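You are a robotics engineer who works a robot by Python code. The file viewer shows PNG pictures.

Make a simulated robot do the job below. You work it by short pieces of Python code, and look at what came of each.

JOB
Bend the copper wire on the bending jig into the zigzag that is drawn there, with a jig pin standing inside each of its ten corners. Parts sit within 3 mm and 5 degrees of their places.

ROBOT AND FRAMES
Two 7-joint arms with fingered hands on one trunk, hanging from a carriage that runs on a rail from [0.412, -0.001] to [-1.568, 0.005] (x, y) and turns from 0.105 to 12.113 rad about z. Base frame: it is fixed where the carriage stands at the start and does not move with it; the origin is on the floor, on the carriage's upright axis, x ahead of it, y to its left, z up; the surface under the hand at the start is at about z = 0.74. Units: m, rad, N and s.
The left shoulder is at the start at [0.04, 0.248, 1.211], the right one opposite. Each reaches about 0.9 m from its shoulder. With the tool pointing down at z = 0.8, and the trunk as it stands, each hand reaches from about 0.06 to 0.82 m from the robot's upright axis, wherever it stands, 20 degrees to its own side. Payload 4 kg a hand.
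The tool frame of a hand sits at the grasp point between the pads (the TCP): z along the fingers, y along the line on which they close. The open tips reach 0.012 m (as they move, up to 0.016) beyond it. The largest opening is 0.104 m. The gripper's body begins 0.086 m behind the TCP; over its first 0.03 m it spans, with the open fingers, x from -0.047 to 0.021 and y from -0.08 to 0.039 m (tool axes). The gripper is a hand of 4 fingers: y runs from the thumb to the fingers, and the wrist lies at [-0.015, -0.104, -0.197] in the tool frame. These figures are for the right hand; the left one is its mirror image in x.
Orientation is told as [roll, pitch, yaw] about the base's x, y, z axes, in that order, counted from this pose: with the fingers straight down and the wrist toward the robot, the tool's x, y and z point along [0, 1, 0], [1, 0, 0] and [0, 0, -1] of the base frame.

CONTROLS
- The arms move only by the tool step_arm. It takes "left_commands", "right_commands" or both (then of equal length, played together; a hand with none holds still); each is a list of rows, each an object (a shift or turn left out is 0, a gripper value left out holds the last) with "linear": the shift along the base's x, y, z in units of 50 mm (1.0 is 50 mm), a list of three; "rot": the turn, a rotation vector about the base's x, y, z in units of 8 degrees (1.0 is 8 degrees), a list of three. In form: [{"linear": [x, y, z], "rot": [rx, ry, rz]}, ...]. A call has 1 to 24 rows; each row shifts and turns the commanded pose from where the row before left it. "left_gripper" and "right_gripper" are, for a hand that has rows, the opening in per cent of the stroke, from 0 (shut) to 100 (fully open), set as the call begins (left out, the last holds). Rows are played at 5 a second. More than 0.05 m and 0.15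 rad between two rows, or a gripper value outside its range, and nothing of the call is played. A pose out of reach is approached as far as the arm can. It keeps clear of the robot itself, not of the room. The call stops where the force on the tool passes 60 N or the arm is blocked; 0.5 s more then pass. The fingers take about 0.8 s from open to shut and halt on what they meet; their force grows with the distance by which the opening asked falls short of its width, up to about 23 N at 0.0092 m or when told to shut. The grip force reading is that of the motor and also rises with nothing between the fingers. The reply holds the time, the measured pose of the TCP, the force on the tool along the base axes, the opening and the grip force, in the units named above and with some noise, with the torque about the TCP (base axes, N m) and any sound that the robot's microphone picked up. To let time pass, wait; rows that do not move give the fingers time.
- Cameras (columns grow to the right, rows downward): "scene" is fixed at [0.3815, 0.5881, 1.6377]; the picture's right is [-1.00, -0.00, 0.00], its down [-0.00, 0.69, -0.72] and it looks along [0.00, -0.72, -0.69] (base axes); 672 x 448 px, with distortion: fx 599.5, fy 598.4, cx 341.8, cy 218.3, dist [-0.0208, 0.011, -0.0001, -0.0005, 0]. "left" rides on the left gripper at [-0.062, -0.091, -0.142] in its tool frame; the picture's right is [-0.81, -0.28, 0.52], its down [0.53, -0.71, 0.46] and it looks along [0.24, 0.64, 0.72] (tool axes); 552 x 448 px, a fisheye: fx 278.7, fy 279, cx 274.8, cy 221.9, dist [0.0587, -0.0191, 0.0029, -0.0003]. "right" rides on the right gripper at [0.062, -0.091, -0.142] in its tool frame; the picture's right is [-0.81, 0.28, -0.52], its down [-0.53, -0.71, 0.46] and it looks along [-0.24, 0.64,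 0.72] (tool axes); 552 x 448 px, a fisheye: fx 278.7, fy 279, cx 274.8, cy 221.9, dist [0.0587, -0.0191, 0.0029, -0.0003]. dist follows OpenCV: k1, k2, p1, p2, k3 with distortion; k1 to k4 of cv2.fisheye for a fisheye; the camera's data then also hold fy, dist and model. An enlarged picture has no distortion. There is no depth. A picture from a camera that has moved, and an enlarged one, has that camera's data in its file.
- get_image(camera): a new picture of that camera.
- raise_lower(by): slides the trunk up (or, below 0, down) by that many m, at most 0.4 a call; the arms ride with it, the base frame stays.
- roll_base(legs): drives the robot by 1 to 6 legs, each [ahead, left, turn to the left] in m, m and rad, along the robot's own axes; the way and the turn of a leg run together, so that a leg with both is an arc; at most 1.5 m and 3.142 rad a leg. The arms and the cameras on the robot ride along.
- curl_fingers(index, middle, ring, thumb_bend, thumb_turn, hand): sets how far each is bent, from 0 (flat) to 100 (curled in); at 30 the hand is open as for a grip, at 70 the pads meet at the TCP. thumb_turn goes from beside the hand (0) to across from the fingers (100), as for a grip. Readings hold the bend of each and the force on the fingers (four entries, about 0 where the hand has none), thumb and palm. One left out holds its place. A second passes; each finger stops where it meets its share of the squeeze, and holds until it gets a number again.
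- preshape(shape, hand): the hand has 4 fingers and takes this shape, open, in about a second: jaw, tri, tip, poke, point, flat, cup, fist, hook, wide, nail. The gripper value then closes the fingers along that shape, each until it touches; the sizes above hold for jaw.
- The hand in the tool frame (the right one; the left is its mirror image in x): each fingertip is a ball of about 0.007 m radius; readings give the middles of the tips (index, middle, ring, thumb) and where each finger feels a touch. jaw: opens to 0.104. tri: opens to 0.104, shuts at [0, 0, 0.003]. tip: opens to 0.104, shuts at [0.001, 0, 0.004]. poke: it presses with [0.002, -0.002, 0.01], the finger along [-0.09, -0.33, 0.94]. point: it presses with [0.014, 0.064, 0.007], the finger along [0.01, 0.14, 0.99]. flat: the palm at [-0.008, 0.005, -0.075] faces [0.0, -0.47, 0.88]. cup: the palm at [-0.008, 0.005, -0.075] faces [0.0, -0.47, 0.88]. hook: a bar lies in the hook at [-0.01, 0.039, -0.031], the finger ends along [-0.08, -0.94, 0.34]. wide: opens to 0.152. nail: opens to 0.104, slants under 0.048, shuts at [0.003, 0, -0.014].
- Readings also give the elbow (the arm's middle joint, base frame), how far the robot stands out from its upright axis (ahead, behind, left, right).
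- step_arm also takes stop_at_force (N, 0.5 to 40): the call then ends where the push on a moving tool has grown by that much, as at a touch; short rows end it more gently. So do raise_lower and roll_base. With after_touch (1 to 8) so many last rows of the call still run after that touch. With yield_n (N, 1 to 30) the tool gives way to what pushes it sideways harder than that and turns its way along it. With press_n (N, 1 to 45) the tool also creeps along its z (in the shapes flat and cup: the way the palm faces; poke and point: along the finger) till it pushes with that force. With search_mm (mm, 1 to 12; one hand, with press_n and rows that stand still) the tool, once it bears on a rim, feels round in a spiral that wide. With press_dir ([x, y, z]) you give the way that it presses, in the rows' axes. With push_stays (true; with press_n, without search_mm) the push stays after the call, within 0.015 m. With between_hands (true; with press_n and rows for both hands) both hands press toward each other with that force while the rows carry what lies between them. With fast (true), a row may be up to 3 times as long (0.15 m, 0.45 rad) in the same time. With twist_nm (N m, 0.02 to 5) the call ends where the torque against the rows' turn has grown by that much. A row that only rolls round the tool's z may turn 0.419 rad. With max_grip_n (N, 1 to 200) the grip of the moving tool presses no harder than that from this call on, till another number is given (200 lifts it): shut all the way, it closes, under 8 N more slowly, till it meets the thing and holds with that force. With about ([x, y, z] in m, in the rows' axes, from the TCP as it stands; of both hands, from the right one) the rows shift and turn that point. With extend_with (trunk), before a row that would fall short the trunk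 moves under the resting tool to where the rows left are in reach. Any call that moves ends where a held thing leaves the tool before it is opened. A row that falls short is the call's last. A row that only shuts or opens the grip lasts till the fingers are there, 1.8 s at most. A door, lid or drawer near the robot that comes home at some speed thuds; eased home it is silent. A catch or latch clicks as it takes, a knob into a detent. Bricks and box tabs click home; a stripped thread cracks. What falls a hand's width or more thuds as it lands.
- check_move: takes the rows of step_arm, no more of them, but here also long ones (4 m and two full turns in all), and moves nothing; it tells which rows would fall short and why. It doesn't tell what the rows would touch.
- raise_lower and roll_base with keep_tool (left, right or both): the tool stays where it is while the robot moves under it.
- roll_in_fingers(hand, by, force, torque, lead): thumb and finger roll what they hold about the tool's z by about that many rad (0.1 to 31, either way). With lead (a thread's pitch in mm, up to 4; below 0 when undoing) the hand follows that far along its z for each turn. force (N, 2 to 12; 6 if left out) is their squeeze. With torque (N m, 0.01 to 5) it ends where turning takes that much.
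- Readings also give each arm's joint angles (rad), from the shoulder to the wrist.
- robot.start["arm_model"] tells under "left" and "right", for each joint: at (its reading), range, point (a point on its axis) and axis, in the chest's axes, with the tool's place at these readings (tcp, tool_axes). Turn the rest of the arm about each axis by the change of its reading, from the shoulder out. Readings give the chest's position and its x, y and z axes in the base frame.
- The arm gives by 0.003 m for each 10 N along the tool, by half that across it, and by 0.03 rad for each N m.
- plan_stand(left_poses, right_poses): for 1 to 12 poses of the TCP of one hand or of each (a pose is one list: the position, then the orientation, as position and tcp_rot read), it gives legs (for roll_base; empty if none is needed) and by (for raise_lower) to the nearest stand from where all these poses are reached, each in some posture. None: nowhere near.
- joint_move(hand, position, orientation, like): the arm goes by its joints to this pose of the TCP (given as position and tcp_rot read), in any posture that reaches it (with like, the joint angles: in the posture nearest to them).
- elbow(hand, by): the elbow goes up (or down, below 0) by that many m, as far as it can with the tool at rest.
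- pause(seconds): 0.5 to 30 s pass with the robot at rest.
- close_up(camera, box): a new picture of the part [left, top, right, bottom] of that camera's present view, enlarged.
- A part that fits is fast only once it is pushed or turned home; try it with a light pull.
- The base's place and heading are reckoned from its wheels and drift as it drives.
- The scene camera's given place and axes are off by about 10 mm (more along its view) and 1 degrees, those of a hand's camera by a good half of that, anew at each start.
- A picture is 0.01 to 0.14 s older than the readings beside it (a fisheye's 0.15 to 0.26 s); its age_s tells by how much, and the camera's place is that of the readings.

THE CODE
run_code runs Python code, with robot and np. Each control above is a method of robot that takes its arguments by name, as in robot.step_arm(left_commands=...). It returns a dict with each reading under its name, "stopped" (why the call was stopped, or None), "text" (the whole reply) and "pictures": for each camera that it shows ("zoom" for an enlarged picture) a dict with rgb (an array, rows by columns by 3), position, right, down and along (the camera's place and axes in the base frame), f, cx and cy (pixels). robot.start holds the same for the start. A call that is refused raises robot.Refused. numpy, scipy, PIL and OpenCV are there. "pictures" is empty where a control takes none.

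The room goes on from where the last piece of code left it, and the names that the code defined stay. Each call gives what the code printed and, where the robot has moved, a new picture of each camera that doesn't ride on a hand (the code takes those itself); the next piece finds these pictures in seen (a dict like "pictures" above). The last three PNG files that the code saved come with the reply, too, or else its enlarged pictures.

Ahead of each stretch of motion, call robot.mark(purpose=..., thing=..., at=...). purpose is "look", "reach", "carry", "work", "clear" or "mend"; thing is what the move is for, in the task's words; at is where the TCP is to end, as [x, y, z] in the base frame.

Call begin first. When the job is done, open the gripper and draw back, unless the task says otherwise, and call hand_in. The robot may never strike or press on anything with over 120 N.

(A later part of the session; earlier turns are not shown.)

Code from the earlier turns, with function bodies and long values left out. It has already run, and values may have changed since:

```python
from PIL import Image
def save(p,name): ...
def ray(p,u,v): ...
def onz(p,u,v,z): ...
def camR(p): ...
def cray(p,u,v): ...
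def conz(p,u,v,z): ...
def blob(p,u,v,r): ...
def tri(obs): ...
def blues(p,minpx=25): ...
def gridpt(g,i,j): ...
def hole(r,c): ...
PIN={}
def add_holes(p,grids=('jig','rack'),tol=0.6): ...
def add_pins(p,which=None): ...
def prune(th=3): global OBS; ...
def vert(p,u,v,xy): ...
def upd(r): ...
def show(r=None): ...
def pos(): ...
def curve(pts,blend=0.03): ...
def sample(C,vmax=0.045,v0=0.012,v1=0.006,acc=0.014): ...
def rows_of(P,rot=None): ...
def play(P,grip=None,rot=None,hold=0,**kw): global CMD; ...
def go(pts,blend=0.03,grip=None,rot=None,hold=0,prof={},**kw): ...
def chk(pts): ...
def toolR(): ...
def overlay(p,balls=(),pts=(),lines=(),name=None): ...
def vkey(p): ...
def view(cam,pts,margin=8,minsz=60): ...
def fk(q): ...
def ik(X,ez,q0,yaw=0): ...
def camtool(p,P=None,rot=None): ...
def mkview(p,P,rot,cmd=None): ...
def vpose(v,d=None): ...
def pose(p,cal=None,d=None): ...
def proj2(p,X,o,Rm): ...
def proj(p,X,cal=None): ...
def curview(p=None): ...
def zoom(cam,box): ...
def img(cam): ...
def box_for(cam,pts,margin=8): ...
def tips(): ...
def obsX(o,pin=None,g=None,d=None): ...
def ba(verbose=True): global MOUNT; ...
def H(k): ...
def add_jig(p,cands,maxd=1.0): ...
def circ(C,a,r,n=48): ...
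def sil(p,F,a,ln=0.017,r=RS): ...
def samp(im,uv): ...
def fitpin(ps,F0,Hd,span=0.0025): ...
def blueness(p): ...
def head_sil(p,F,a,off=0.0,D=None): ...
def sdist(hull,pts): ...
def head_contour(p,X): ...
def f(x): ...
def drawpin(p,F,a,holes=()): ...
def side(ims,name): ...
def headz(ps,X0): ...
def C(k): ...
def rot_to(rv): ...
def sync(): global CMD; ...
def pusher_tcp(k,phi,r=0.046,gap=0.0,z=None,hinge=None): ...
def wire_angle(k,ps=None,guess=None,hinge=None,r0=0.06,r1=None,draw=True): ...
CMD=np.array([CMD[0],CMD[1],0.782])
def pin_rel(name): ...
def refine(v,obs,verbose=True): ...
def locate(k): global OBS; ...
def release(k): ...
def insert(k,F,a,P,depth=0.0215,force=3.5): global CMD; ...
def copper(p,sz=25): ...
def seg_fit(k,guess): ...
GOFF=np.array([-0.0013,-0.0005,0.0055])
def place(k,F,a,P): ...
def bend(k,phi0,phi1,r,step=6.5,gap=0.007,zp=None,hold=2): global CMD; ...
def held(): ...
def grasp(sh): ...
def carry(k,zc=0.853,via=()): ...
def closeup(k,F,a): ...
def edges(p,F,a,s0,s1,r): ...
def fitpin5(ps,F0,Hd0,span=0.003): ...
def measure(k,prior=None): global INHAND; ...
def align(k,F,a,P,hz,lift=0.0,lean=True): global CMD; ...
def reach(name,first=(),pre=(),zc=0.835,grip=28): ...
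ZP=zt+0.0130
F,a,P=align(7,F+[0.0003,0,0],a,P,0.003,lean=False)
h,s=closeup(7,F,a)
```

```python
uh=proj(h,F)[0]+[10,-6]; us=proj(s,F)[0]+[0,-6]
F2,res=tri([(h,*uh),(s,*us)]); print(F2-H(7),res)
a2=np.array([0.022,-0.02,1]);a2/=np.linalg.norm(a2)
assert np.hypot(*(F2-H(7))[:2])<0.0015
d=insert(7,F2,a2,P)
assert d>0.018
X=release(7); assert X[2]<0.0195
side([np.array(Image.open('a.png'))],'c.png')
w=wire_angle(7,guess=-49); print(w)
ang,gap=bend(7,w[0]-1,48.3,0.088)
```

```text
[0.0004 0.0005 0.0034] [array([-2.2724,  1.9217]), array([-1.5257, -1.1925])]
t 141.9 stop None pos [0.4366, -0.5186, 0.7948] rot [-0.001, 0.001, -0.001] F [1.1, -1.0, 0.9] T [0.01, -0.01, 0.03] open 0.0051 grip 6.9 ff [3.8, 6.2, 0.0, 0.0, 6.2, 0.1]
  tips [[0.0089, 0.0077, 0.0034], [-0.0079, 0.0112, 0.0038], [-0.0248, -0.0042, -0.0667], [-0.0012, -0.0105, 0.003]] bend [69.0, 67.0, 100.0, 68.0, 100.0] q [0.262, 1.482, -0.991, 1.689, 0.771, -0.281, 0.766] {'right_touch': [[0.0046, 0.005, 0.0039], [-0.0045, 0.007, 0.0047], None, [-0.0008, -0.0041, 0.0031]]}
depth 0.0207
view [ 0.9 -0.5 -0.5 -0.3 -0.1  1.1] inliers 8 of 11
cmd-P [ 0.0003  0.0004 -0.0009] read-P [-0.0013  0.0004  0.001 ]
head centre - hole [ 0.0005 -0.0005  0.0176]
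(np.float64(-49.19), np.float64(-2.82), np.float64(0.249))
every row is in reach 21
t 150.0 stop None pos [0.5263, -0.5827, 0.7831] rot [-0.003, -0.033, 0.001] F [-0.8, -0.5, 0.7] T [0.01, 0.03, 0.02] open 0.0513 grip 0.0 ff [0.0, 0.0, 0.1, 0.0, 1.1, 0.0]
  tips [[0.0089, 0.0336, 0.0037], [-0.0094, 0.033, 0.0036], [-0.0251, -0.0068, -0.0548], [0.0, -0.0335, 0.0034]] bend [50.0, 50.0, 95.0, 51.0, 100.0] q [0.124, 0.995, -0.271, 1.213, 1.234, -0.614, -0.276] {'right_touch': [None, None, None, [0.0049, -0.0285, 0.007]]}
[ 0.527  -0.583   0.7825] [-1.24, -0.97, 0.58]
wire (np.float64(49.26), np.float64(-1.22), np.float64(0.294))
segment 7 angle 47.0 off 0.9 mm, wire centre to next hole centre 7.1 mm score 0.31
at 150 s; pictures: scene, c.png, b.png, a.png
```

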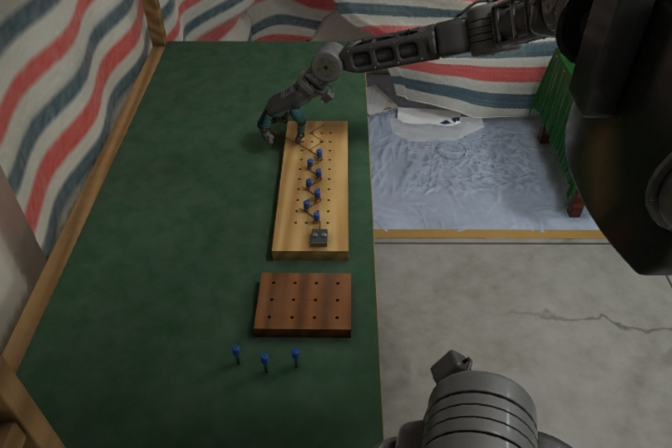

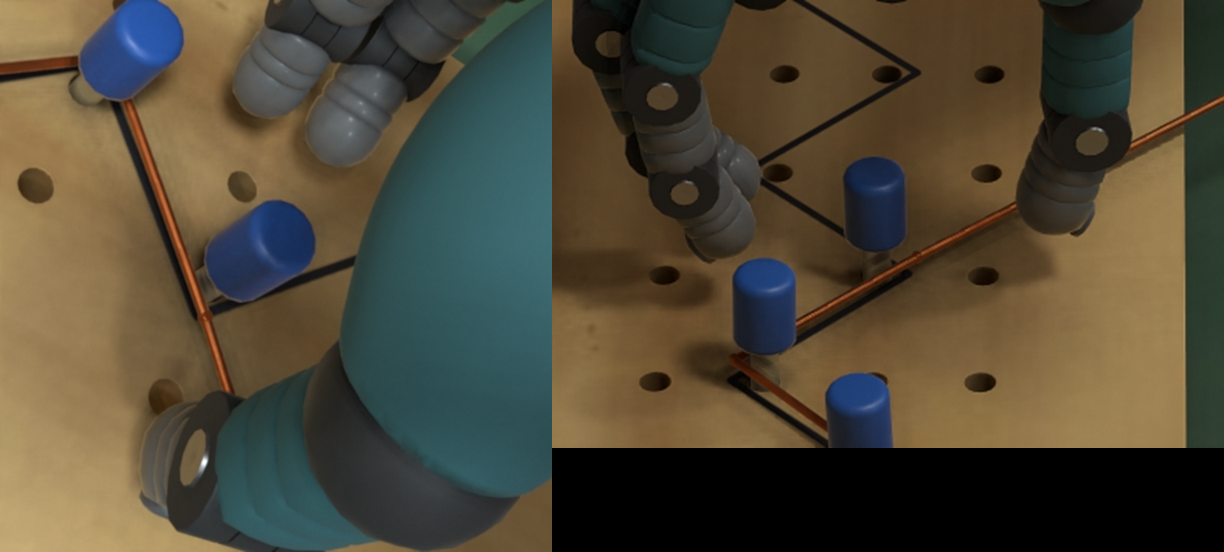

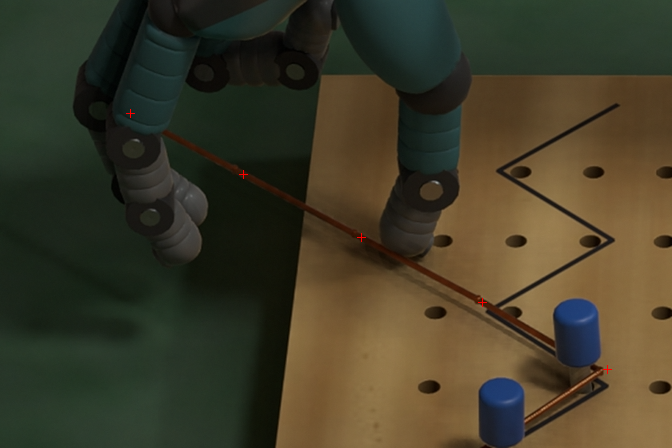

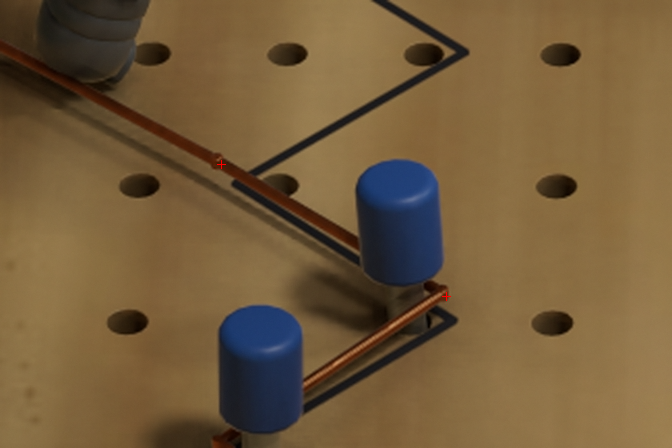

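```python
GO_BIAS=np.array([0.0,-0.001,0])
PIN_BAK={k:v.copy() for k,v in PIN.items()}
def reach(name,pre=(),zc=0.835,grip=28):
    tg=PIN[name]+GOFF+[0.0010,-0.0012,0]
    robot.mark(purpose='reach',thing='jig pin',at=list(tg))
    st=pre[-1] if len(pre) else CMD
    pts=list(pre)+[np.r_[st[:2],zc],np.r_[tg[:2],zc+0.012],tg]
    c=chk(pts); print(c); assert 'every row' in c
    P_=sample(curve([CMD]+pts,[0.005]*len(pre)+[0.028,0.026]),v0=0.008,v1=0.004,vmax=0.049)
    play(P_,grip=grip,rot=rot_to([0,0,0]),hold=3)
    show()
    X,q=pin_rel(name); P=vpose(curview())[0]
    print('pin moved by',X-PIN[name],'fit',round(q,2),'needed shift',X+GOFF-P,'cmd-P',CMD-P); return X+GOFF-P
sh=reach('I',pre=[pusher_tcp(7,45.5,0.088,z=ZP+0.004)])
```

```text
every row is in reach
t 154.3 stop None pos [0.5638, 0.0152, 0.7856] rot [-0.004, 0.002, -0.003] F [0.0, -0.4, 0.0] T [0.02, -0.02, 0.01] open 0.0283 grip 0.1 ff [0.0, 0.0, 0.0, 0.1, 0.1, 0.1]
  tips [[0.0082, 0.0219, 0.0036], [-0.0092, 0.0223, 0.0038], [-0.0244, -0.007, -0.0562], [-0.0003, -0.0228, 0.0034]] bend [59.0, 59.0, 95.0, 59.0, 100.0] q [0.494, 0.082, -0.888, 1.349, -0.075, -1.196, 0.918] {'right_touch': [None, None, None, [0.0049, -0.0285, 0.007]]}
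pin moved by [ 0.0007 -0.0016  0.    ] fit 0.12 needed shift [-0.     -0.0027  0.0002] cmd-P [ 0.0003 -0.0023  0.0002]
at 154 s; pictures: scene, a.png
```

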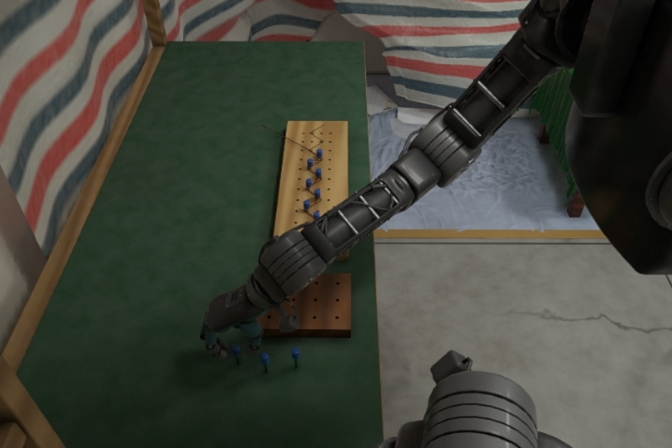

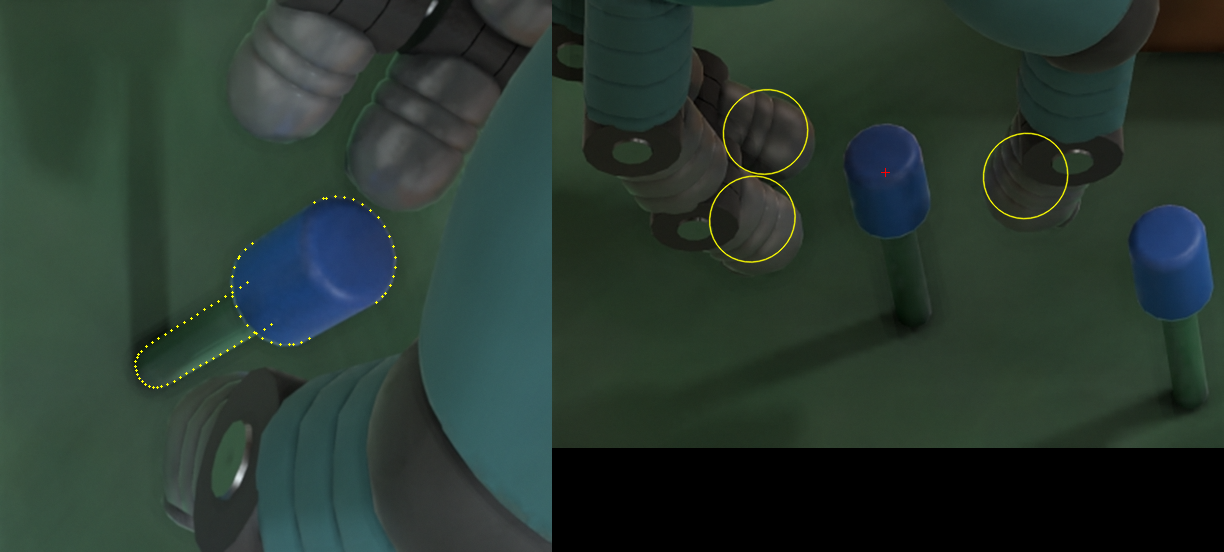

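```python
grasp(np.array([0.0002,-0.0033,0]))
F,a,P=carry(8)
```

```text
grip 0.0034 [2.7, 4.3, 0.0, 0.0, 4.5, 0.0] [[0.0037, 0.0032, 0.0045], [-0.0064, 0.0054, 0.0033], None, [-0.0012, -0.0053, 0.0021]]
every row is in reach
t 160.2 stop None pos [0.4595, -0.5518, 0.8267] rot [-0.004, 0.001, -0.003] F [-0.1, 0.7, -0.3] T [0.02, -0.02, 0.06] open 0.0022 grip 6.8 ff [2.5, 6.2, 0.0, 0.1, 6.4, 0.0]
  tips [[0.0096, 0.0041, 0.0044], [-0.0091, 0.0095, 0.0036], [-0.0249, -0.0037, -0.0667], [0.0008, -0.0107, 0.0032]] bend [70.0, 68.0, 100.0, 68.0, 100.0] q [-0.305, 1.375, -0.208, 1.616, 1.182, -0.435, 0.216] {'right_touch': [[0.004, 0.002, 0.0041], [-0.0061, 0.0064, 0.0039], None, [-0.0017, -0.0052, 0.0027]]}
view [-0.8 -0.7 -0.5 -0.1  0.1 -0.2] inliers 13 of 16
  candidates [([-2.5, 5.1], np.float64(-0.38)), ([-1.8, -2.2], np.float64(-0.35)), ([-2.0, -2.1], np.float64(-0.32)), ([-1.8, -2.9], np.float64(-0.28))]
foot-tcp [-0.0021  0.0054 -0.0435] head-tcp [ 0.001  -0.0002 -0.004 ] lean [ 4.3769 -8.0687] foot-hole [-0.0039  0.0068  0.0129] score -0.38 cmd-P [ 0.0013 -0.0013  0.0007]
at 160 s; pictures: scene, a.png
```

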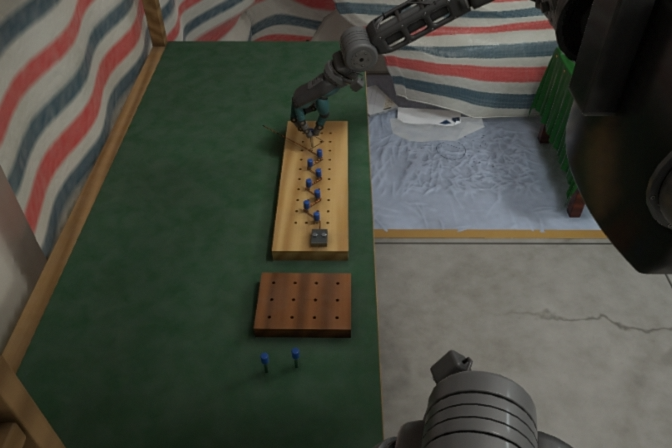

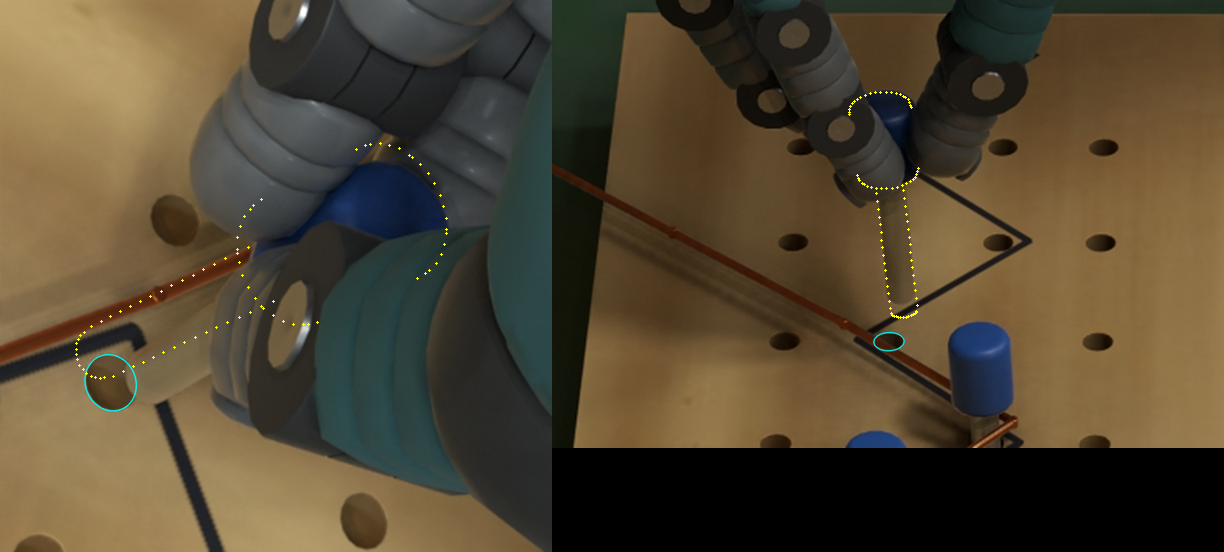

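```python
Fg=P+[-0.0015,-0.001,-0.046]
h=view('right',[Fg,H(8),Fg+[0,0,0.045]],8,30); s=view('scene',[Fg,H(8),Fg+[0,0,0.048]],5,20)
def enh(p):
    a=np.asarray(p['rgb'],float); lo,hi=np.percentile(a,1),np.percentile(a,99.5); return np.clip((a-lo)/(hi-lo),0,1)**0.8*255
side([enh(h),enh(s)],'b.png')
```

```text
at 160 s; pictures: b.png
```

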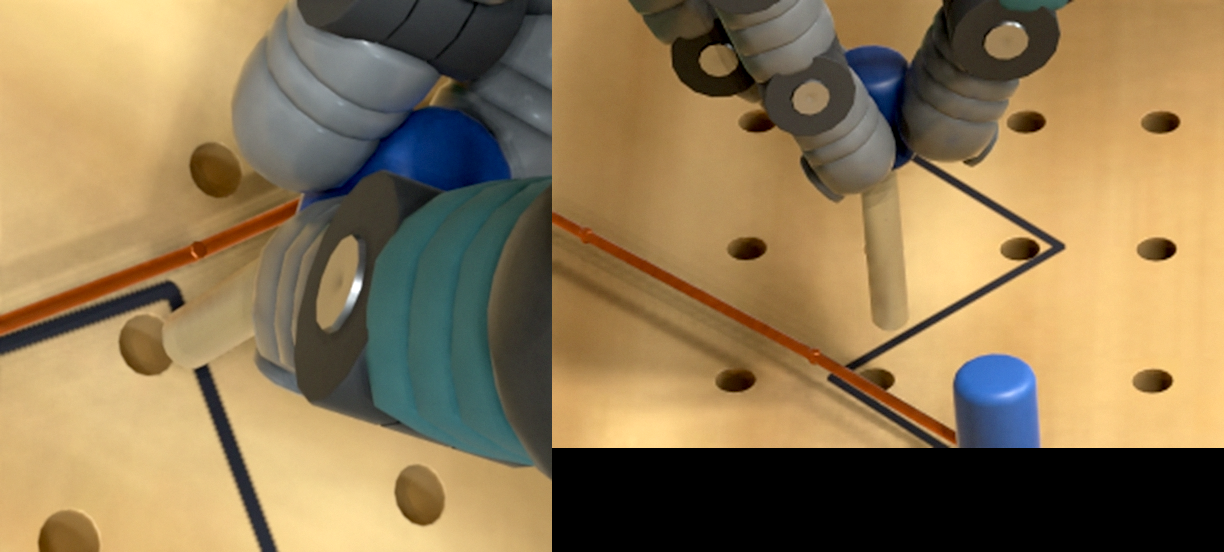

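```python
F,res=tri([(h,190,340),(s,338,320)]); print(F-P,F-H(8),res)
Tp,res=tri([(h,452,171),(s,322,66)]); print(Tp-P,res,np.linalg.norm(Tp-F))
a=(Tp-F)/np.linalg.norm(Tp-F); print(np.degrees(a[:2]))
side([drawpin(h,F,a,[H(8)]),drawpin(s,F,a,[H(8)])],'c.png')
```

```text
[-0.001  -0.0017 -0.0447] [-0.0029 -0.0004  0.0116] [array([-0.922 ,  0.8523]), array([-0.6254, -0.4584])]
[-0.0002 -0.0011  0.0041] [array([-1.6   ,  1.1084]), array([-0.7056, -0.7826])] 0.04885213213571468
[0.9219 0.6556]
at 160 s; pictures: c.png
```

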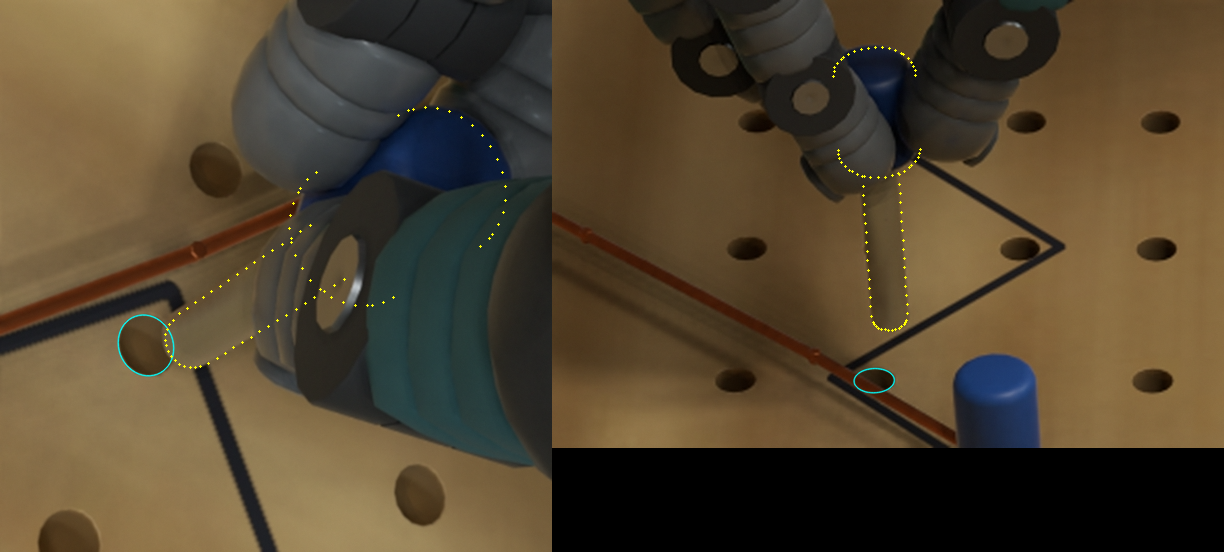

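```python
Rt=vpose(curview())[1]; INHAND=(Rt.T@(F-P),Rt.T@(F+0.04*a-P)); keepIH=INHAND; a_keep=a.copy()
F,a,P=align(8,F+[0.0003,0,0],a,P,0.003,lean=False)
Rt=vpose(curview())[1]; Fp=P+Rt@keepIH[0]; print('carried over',Fp-H(8))
def closeup(k,F,a):
    h=view('right',[F,H(k),F+[0,0,0.03]],8,30); s=view('scene',[F,H(k),F+[0,0,0.03]],5,20)
    side([enh(h),enh(s)],'b.png'); side([drawpin(h,F,a,[H(k)]),drawpin(s,F,a,[H(k)])],'c.png'); print('foot px',proj(h,F)[0],proj(s,F)[0]+[552,0]); return h,s
h,s=closeup(8,Fp,a_keep)
```

```text
t 161.5 stop None pos [0.4623, -0.552, 0.8182] rot [-0.004, 0.001, -0.003] F [0.0, 0.8, 0.1] T [-0.01, 0.0, -0.03] open 0.0022 grip 6.4 ff [1.8, 7.0, 0.0, 0.0, 7.2, 0.1]
  tips [[0.0095, 0.003, 0.0041], [-0.0091, 0.0095, 0.0036], [-0.0249, -0.0037, -0.0667], [0.0008, -0.0107, 0.0032]] bend [70.0, 68.0, 100.0, 68.0, 100.0] q [-0.253, 1.328, -0.234, 1.587, 1.176, -0.456, 0.173] {'right_touch': [[0.0051, 0.0017, 0.0044], [-0.0066, 0.006, 0.0037], None, [-0.0005, -0.0044, 0.0028]]}
view [-0.2 -0.7 -0.7 -0.   0.  -0.4] inliers 13 of 14
  candidates [([-0.2, 1.9], np.float64(-0.68)), ([-0.3, 0.7], np.float64(-0.55)), ([0.2, -0.3], np.float64(-0.55)), ([-0.2, 0.7], np.float64(-0.55))]
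foot-tcp [-0.0012  0.0002 -0.0456] head-tcp [ 0.0007 -0.002  -0.0057] lean [ 2.6957 -3.2039] foot-hole [0.0003 0.0006 0.0025] score -0.68 cmd-P [ 0.0006 -0.0001  0.0002]
carried over [ 0.0005 -0.0013  0.0034]
foot px [215.078  313.9523] [885.0386 292.5296]
at 162 s; pictures: scene, a.png, b.png, c.png
```

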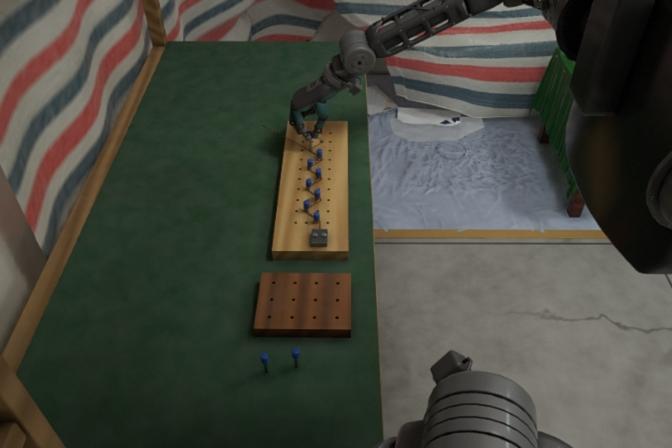

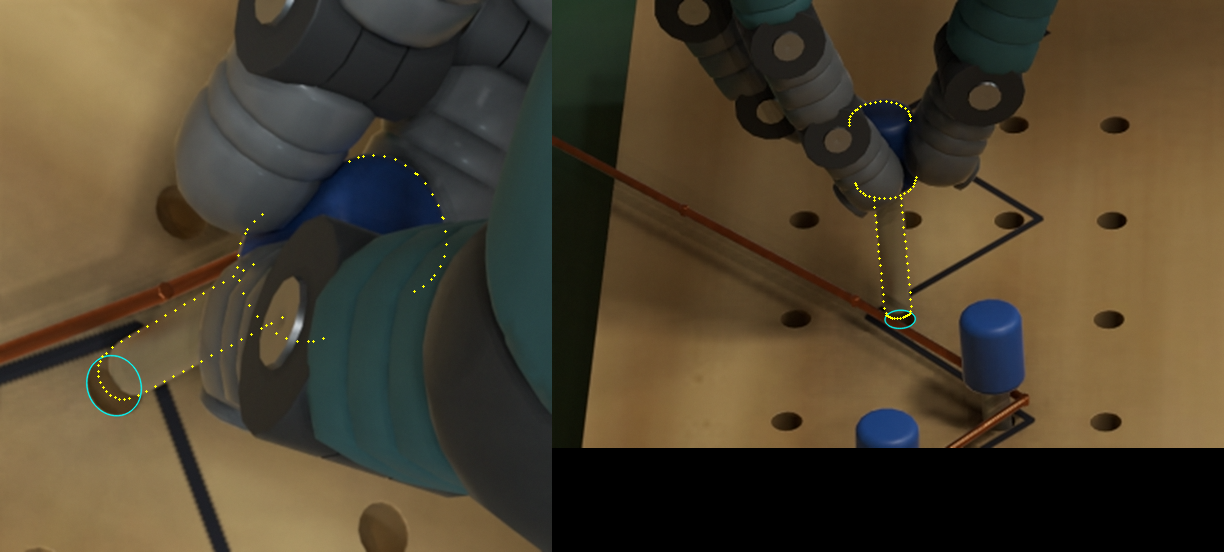

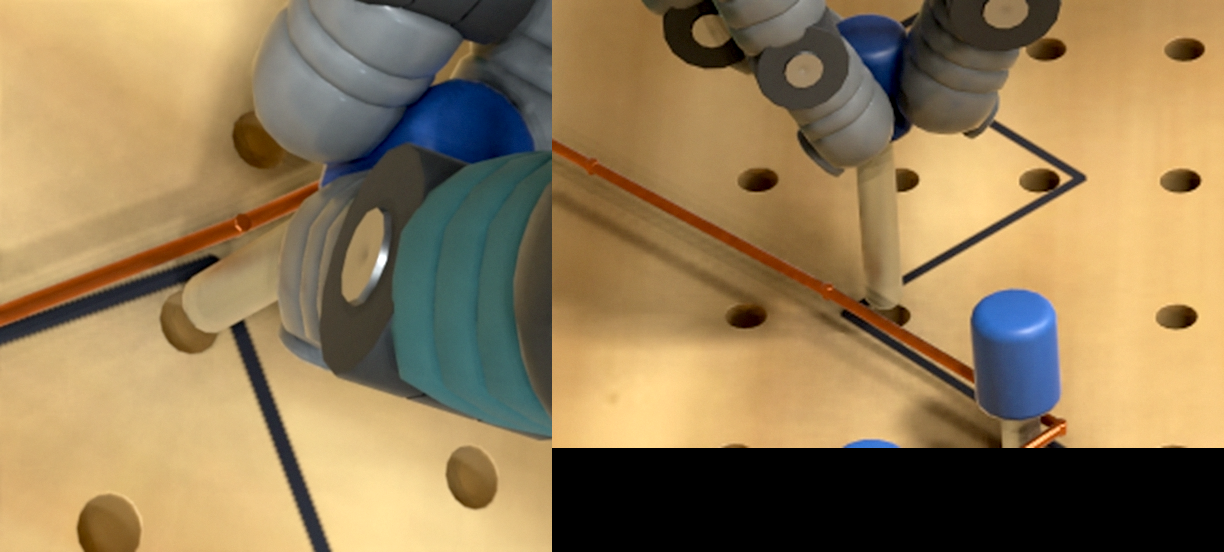

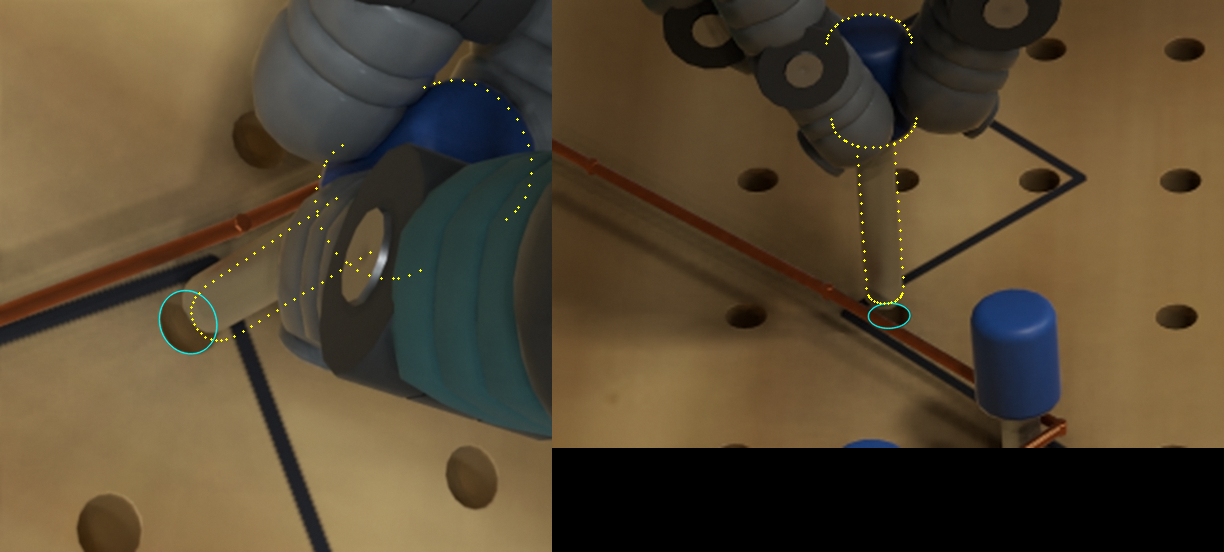

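```python
F2,res=tri([(h,207,305),(s,331,298.5)]); print(F2-H(8),res)
a2=np.array([0.015,-0.03,1]);a2/=np.linalg.norm(a2)
assert np.hypot(*(F2-H(8))[:2])<0.0015
d=insert(8,F2,a2,P)
assert d>0.018
X=release(8); assert X[2]<0.0195
side([np.array(Image.open('a.png'))],'c.png')
w=wire_angle(8,guess=49); print(w)
ang,gap=bend(8,w[0]+1,-47.5,0.08)
```

```text
[ 0.0009 -0.0001  0.0032] [array([-0.994 ,  0.9145]), array([-0.6911, -0.507 ])]
t 163.7 stop None pos [0.46, -0.5514, 0.7939] rot [-0.004, 0.002, -0.003] F [0.9, -0.4, 0.3] T [0.02, 0.0, -0.01] open 0.0023 grip 6.9 ff [1.6, 7.5, 0.0, 0.1, 7.1, 0.2]
  tips [[0.0095, 0.003, 0.0041], [-0.0091, 0.0095, 0.0036], [-0.0249, -0.0037, -0.0667], [0.0008, -0.0107, 0.0032]] bend [70.0, 68.0, 100.0, 68.0, 100.0] q [-0.199, 1.251, -0.274, 1.536, 1.147, -0.457, 0.127] {'right_touch': [[0.0042, 0.0017, 0.0042], [-0.0057, 0.0065, 0.0042], None, [-0.0009, -0.0051, 0.0029]]}
depth 0.0211
view [ 1.2 -0.5 -0.4  0.  -0.2  0.1] inliers 10 of 11
cmd-P [ 0.     -0.0007 -0.0001] read-P [-0.0016  0.0009  0.0007]
head centre - hole [ 0.0003 -0.0002  0.0177]
(np.float64(48.1), np.float64(2.34), np.float64(0.222))
every row is in reach 20
t 169.6 stop None pos [0.3857, -0.6187, 0.7828] rot [0.003, 0.026, 0.001] F [1.2, -0.2, 1.2] T [0.01, 0.0, -0.02] open 0.0514 grip 0.1 ff [1.5, 0.0, 0.1, 0.0, 0.0, 0.0]
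  tips [[0.0077, 0.0321, 0.0035], [-0.0082, 0.0332, 0.0047], [-0.0254, -0.0063, -0.0556], [0.0003, -0.0338, 0.002]] bend [51.0, 50.0, 95.0, 50.0, 100.0] q [-0.766, 1.367, 0.113, 1.487, 1.726, -0.298, -0.372] {'right_touch': [[0.0121, 0.0291, 0.0066], None, None, None]}
[ 0.3849 -0.6186  0.7825] [1.41, -0.82, 0.89]
wire (np.float64(-47.63), np.float64(-0.08), np.float64(0.205))
segment 8 angle -46.6 off -1.1 mm, wire centre to next hole centre 6.7 mm score 0.23
at 170 s; pictures: scene, c.png, b.png, a.png
```

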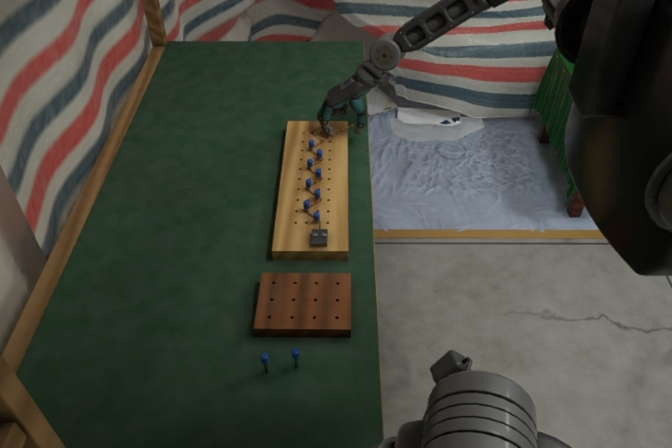

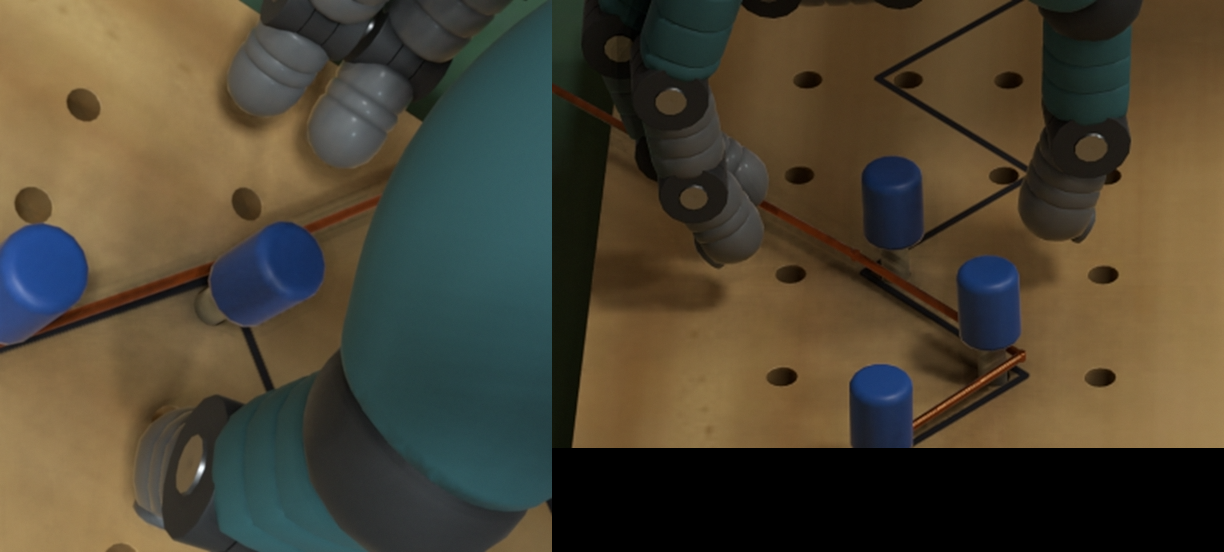

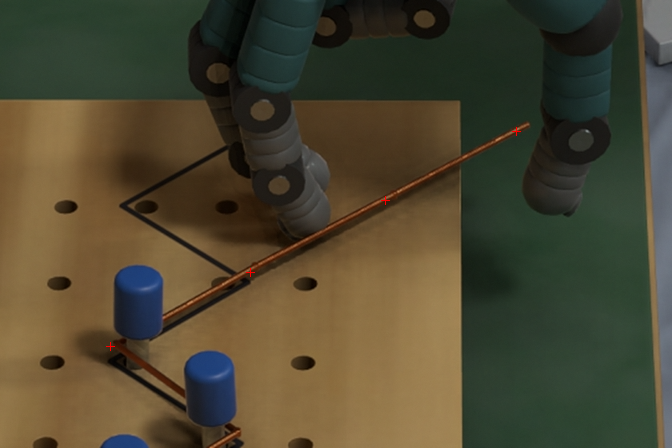

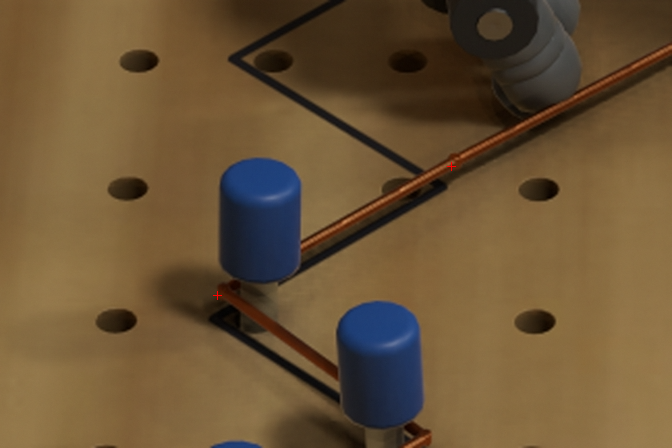

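```python
sh=reach('H',pre=[pusher_tcp(8,-44.5,0.08,z=ZP+0.004)])
```

```text
every row is in reach
t 174.3 stop None pos [0.5144, 0.0291, 0.7862] rot [-0.002, 0.005, 0.009] F [-0.1, 0.2, 0.3] T [0.03, -0.03, -0.01] open 0.0275 grip 0.2 ff [0.0, 0.0, 0.0, 0.0, 0.0, 0.0]
  tips [[0.0082, 0.0208, 0.0034], [-0.0091, 0.022, 0.0038], [-0.0257, -0.0071, -0.0544], [-0.0008, -0.0218, 0.0028]] bend [59.0, 59.0, 95.0, 60.0, 100.0] q [0.398, 0.099, -0.916, 1.499, -0.136, -1.274, 0.948] {'right_touch': [[0.0121, 0.0291, 0.0066], None, None, None]}
pin moved by [ 0.0006 -0.0007  0.    ] fit 0.12 needed shift [-0.0002 -0.0002 -0.0005] cmd-P [ 0.0002 -0.0007 -0.0005]
at 174 s; pictures: scene, a.png
```

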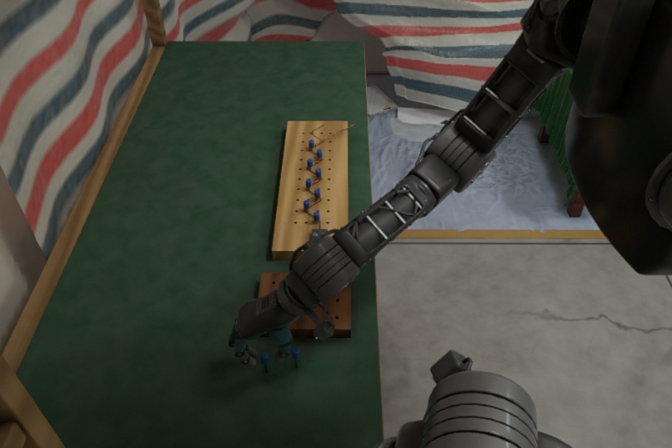

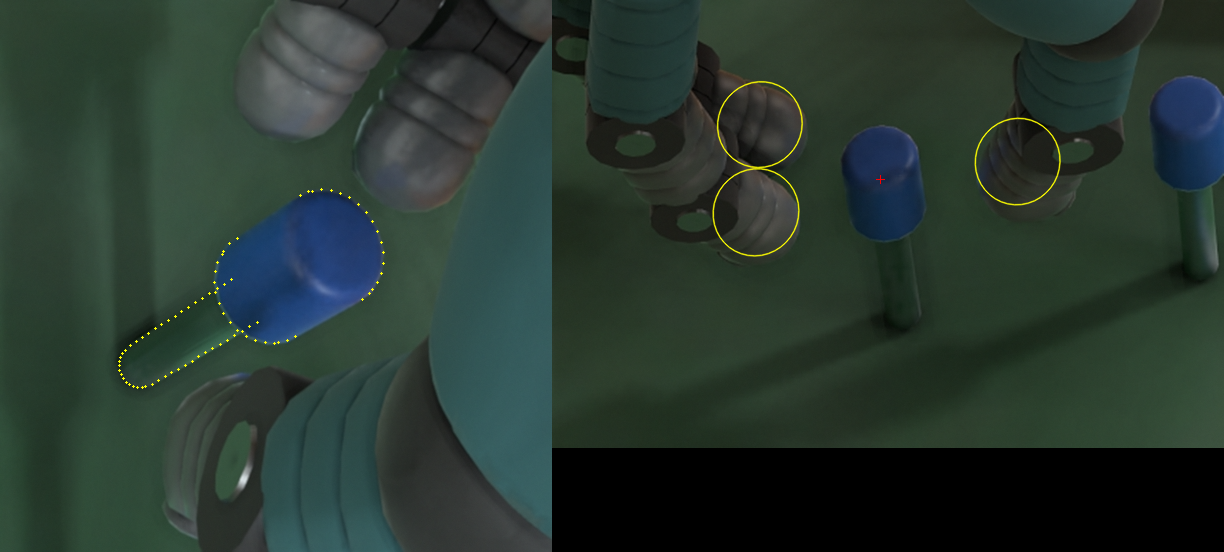

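```python
grasp(np.zeros(3))
F,a,P=carry(9)
h,s=closeup(9,F,a)
```

```text
grip 0.0048 [2.8, 4.6, 0.0, 0.0, 5.6, 0.0] [[0.0043, 0.0048, 0.0043], [-0.0055, 0.0077, 0.0049], None, [-0.001, -0.0046, 0.0034]]
every row is in reach
t 180.2 stop None pos [0.4386, -0.5892, 0.826] rot [0.001, 0.0, -0.001] F [-0.1, -0.5, -2.0] T [-0.01, 0.0, -0.01] open 0.0051 grip 7.2 ff [2.9, 5.6, 0.1, 0.1, 5.6, 0.1]
  tips [[0.0094, 0.0055, 0.0038], [-0.0092, 0.0113, 0.0043], [-0.0243, -0.0051, -0.0648], [0.0007, -0.0091, 0.0034]] bend [70.0, 67.0, 100.0, 68.0, 100.0] q [-0.492, 1.536, -0.175, 1.562, 1.555, -0.26, -0.019] {'right_touch': [[0.0039, 0.0059, 0.0035], [-0.0064, 0.0082, 0.0034], None, [-0.0002, -0.0041, 0.0027]]}
view [-0.2 -0.  -1.3 -0.2  0.2  0.8] inliers 11 of 12
  candidates [([0.3, -3.1], np.float64(-0.45)), ([0.2, -1.0], np.float64(-0.44)), ([0.1, 1.1], np.float64(-0.34)), ([0.2, -5.1], np.float64(-0.31))]
foot-tcp [ 0.0007 -0.0026 -0.0457] head-tcp [ 0.0015 -0.0015 -0.0057] lean [1.0738 1.5863] foot-hole [ 0.0002 -0.0026  0.0102] score -0.45 cmd-P [0.0001 0.0001 0.0011]
foot px [233.8586 313.426 ] [883.0063 270.3741]
at 180 s; pictures: scene, a.png, b.png, c.png
```

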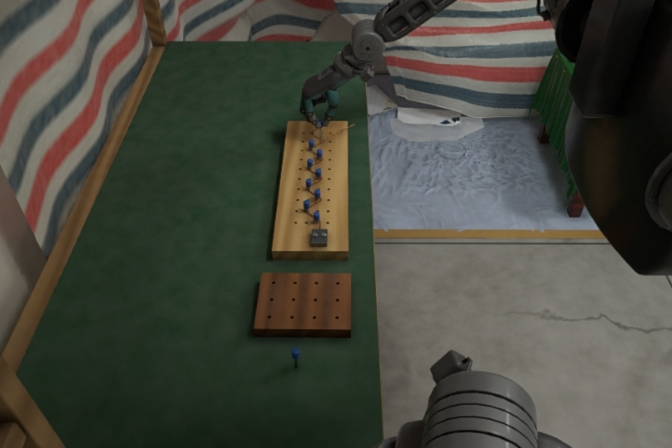

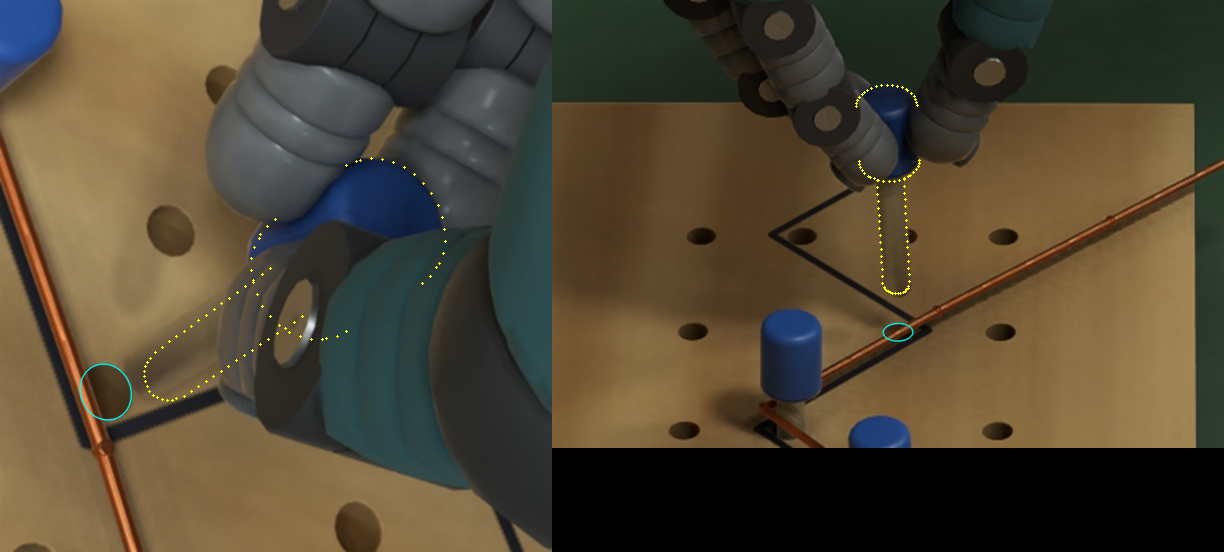

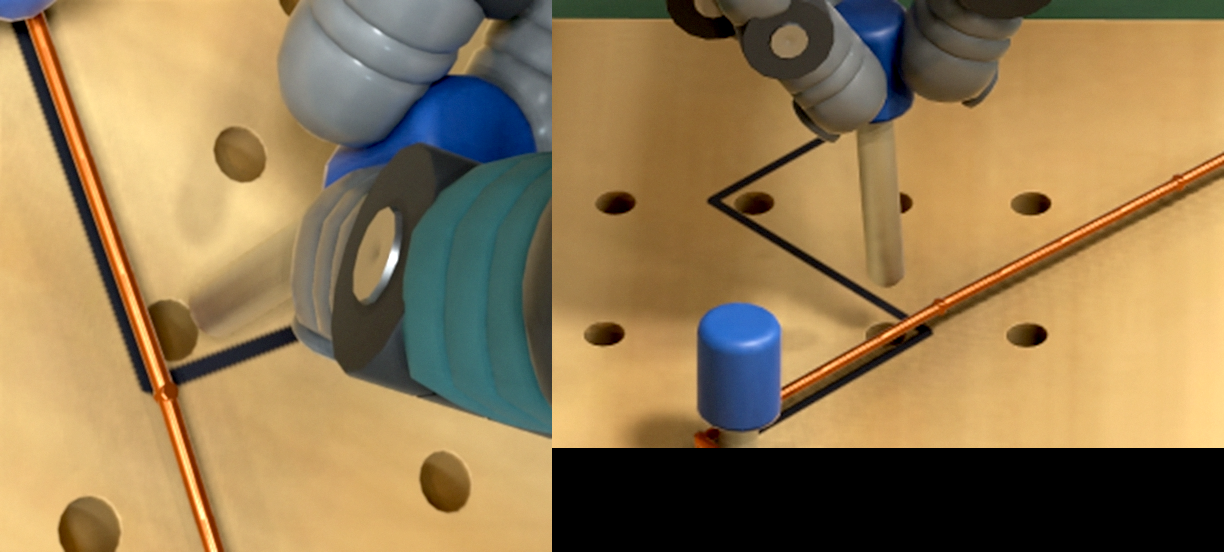

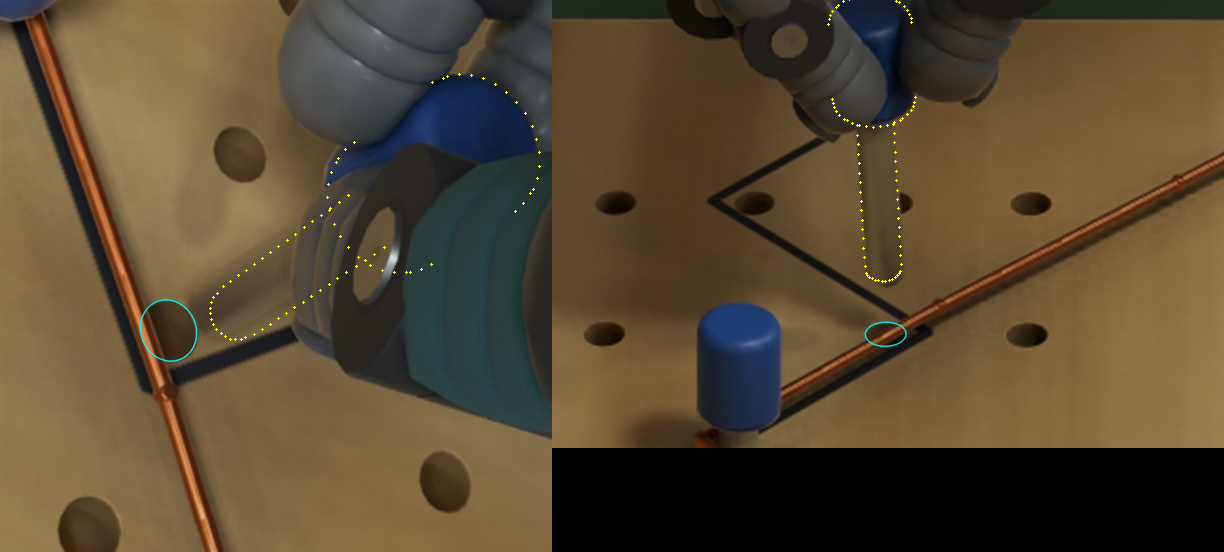

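```python
Hd=F+0.04*a
F,res=tri([(h,216,308),(s,333,276)]); print(F-H(9),res)
a=(Hd-F)/np.linalg.norm(Hd-F); print(np.degrees(a[:2]))
Rt=vpose(curview())[1]; INHAND=(Rt.T@(F-P),Rt.T@(F+0.04*a-P)); keepIH=INHAND; a_keep=a.copy()
F,a,P=align(9,F,a,P,0.003,lean=False)
Rt=vpose(curview())[1]; Fp=P+Rt@keepIH[0]; print('carried over',Fp-H(9))
h,s=closeup(9,Fp,a_keep)
```

```text
[-0.0003 -0.0006  0.0105] [array([ 0.8014, -0.7323]), array([0.5487, 0.4056])]
[ 1.7441 -1.33  ]
t 181.5 stop None pos [0.4383, -0.5874, 0.8208] rot [0.001, 0.0, -0.001] F [-0.1, 0.5, 0.1] T [-0.02, -0.02, 0.01] open 0.0051 grip 7.3 ff [2.7, 5.5, 0.1, 0.0, 5.6, 0.0]
  tips [[0.0094, 0.0055, 0.0038], [-0.0092, 0.0113, 0.0043], [-0.0243, -0.0051, -0.0648], [0.0007, -0.0091, 0.0034]] bend [70.0, 67.0, 100.0, 68.0, 100.0] q [-0.452, 1.48, -0.176, 1.55, 1.504, -0.297, -0.023] {'right_touch': [[0.0045, 0.0045, 0.0041], [-0.006, 0.0077, 0.0028], None, [-0.0017, -0.0038, 0.0031]]}
view [-0.1 -1.8 -1.3 -0.1 -0.  -0.1] inliers 10 of 11
  candidates [([-0.4, -1.6], np.float64(-0.59)), ([-0.7, -0.4], np.float64(-0.58)), ([-0.7, 0.6], np.float64(-0.55)), ([-0.7, 0.6], np.float64(-0.55))]
foot-tcp [-0.0002 -0.0022 -0.0469] head-tcp [ 0.0021 -0.002  -0.007 ] lean [3.3298 0.3152] foot-hole [-0.0002 -0.0019  0.0029] score -0.59 cmd-P [-0.0001  0.0004 -0.0003]
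carried over [ 0.0002 -0.0003  0.0044]
foot px [216.3014 315.5677] [883.3323 286.5933]
at 182 s; pictures: scene, a.png, b.png, c.png
```

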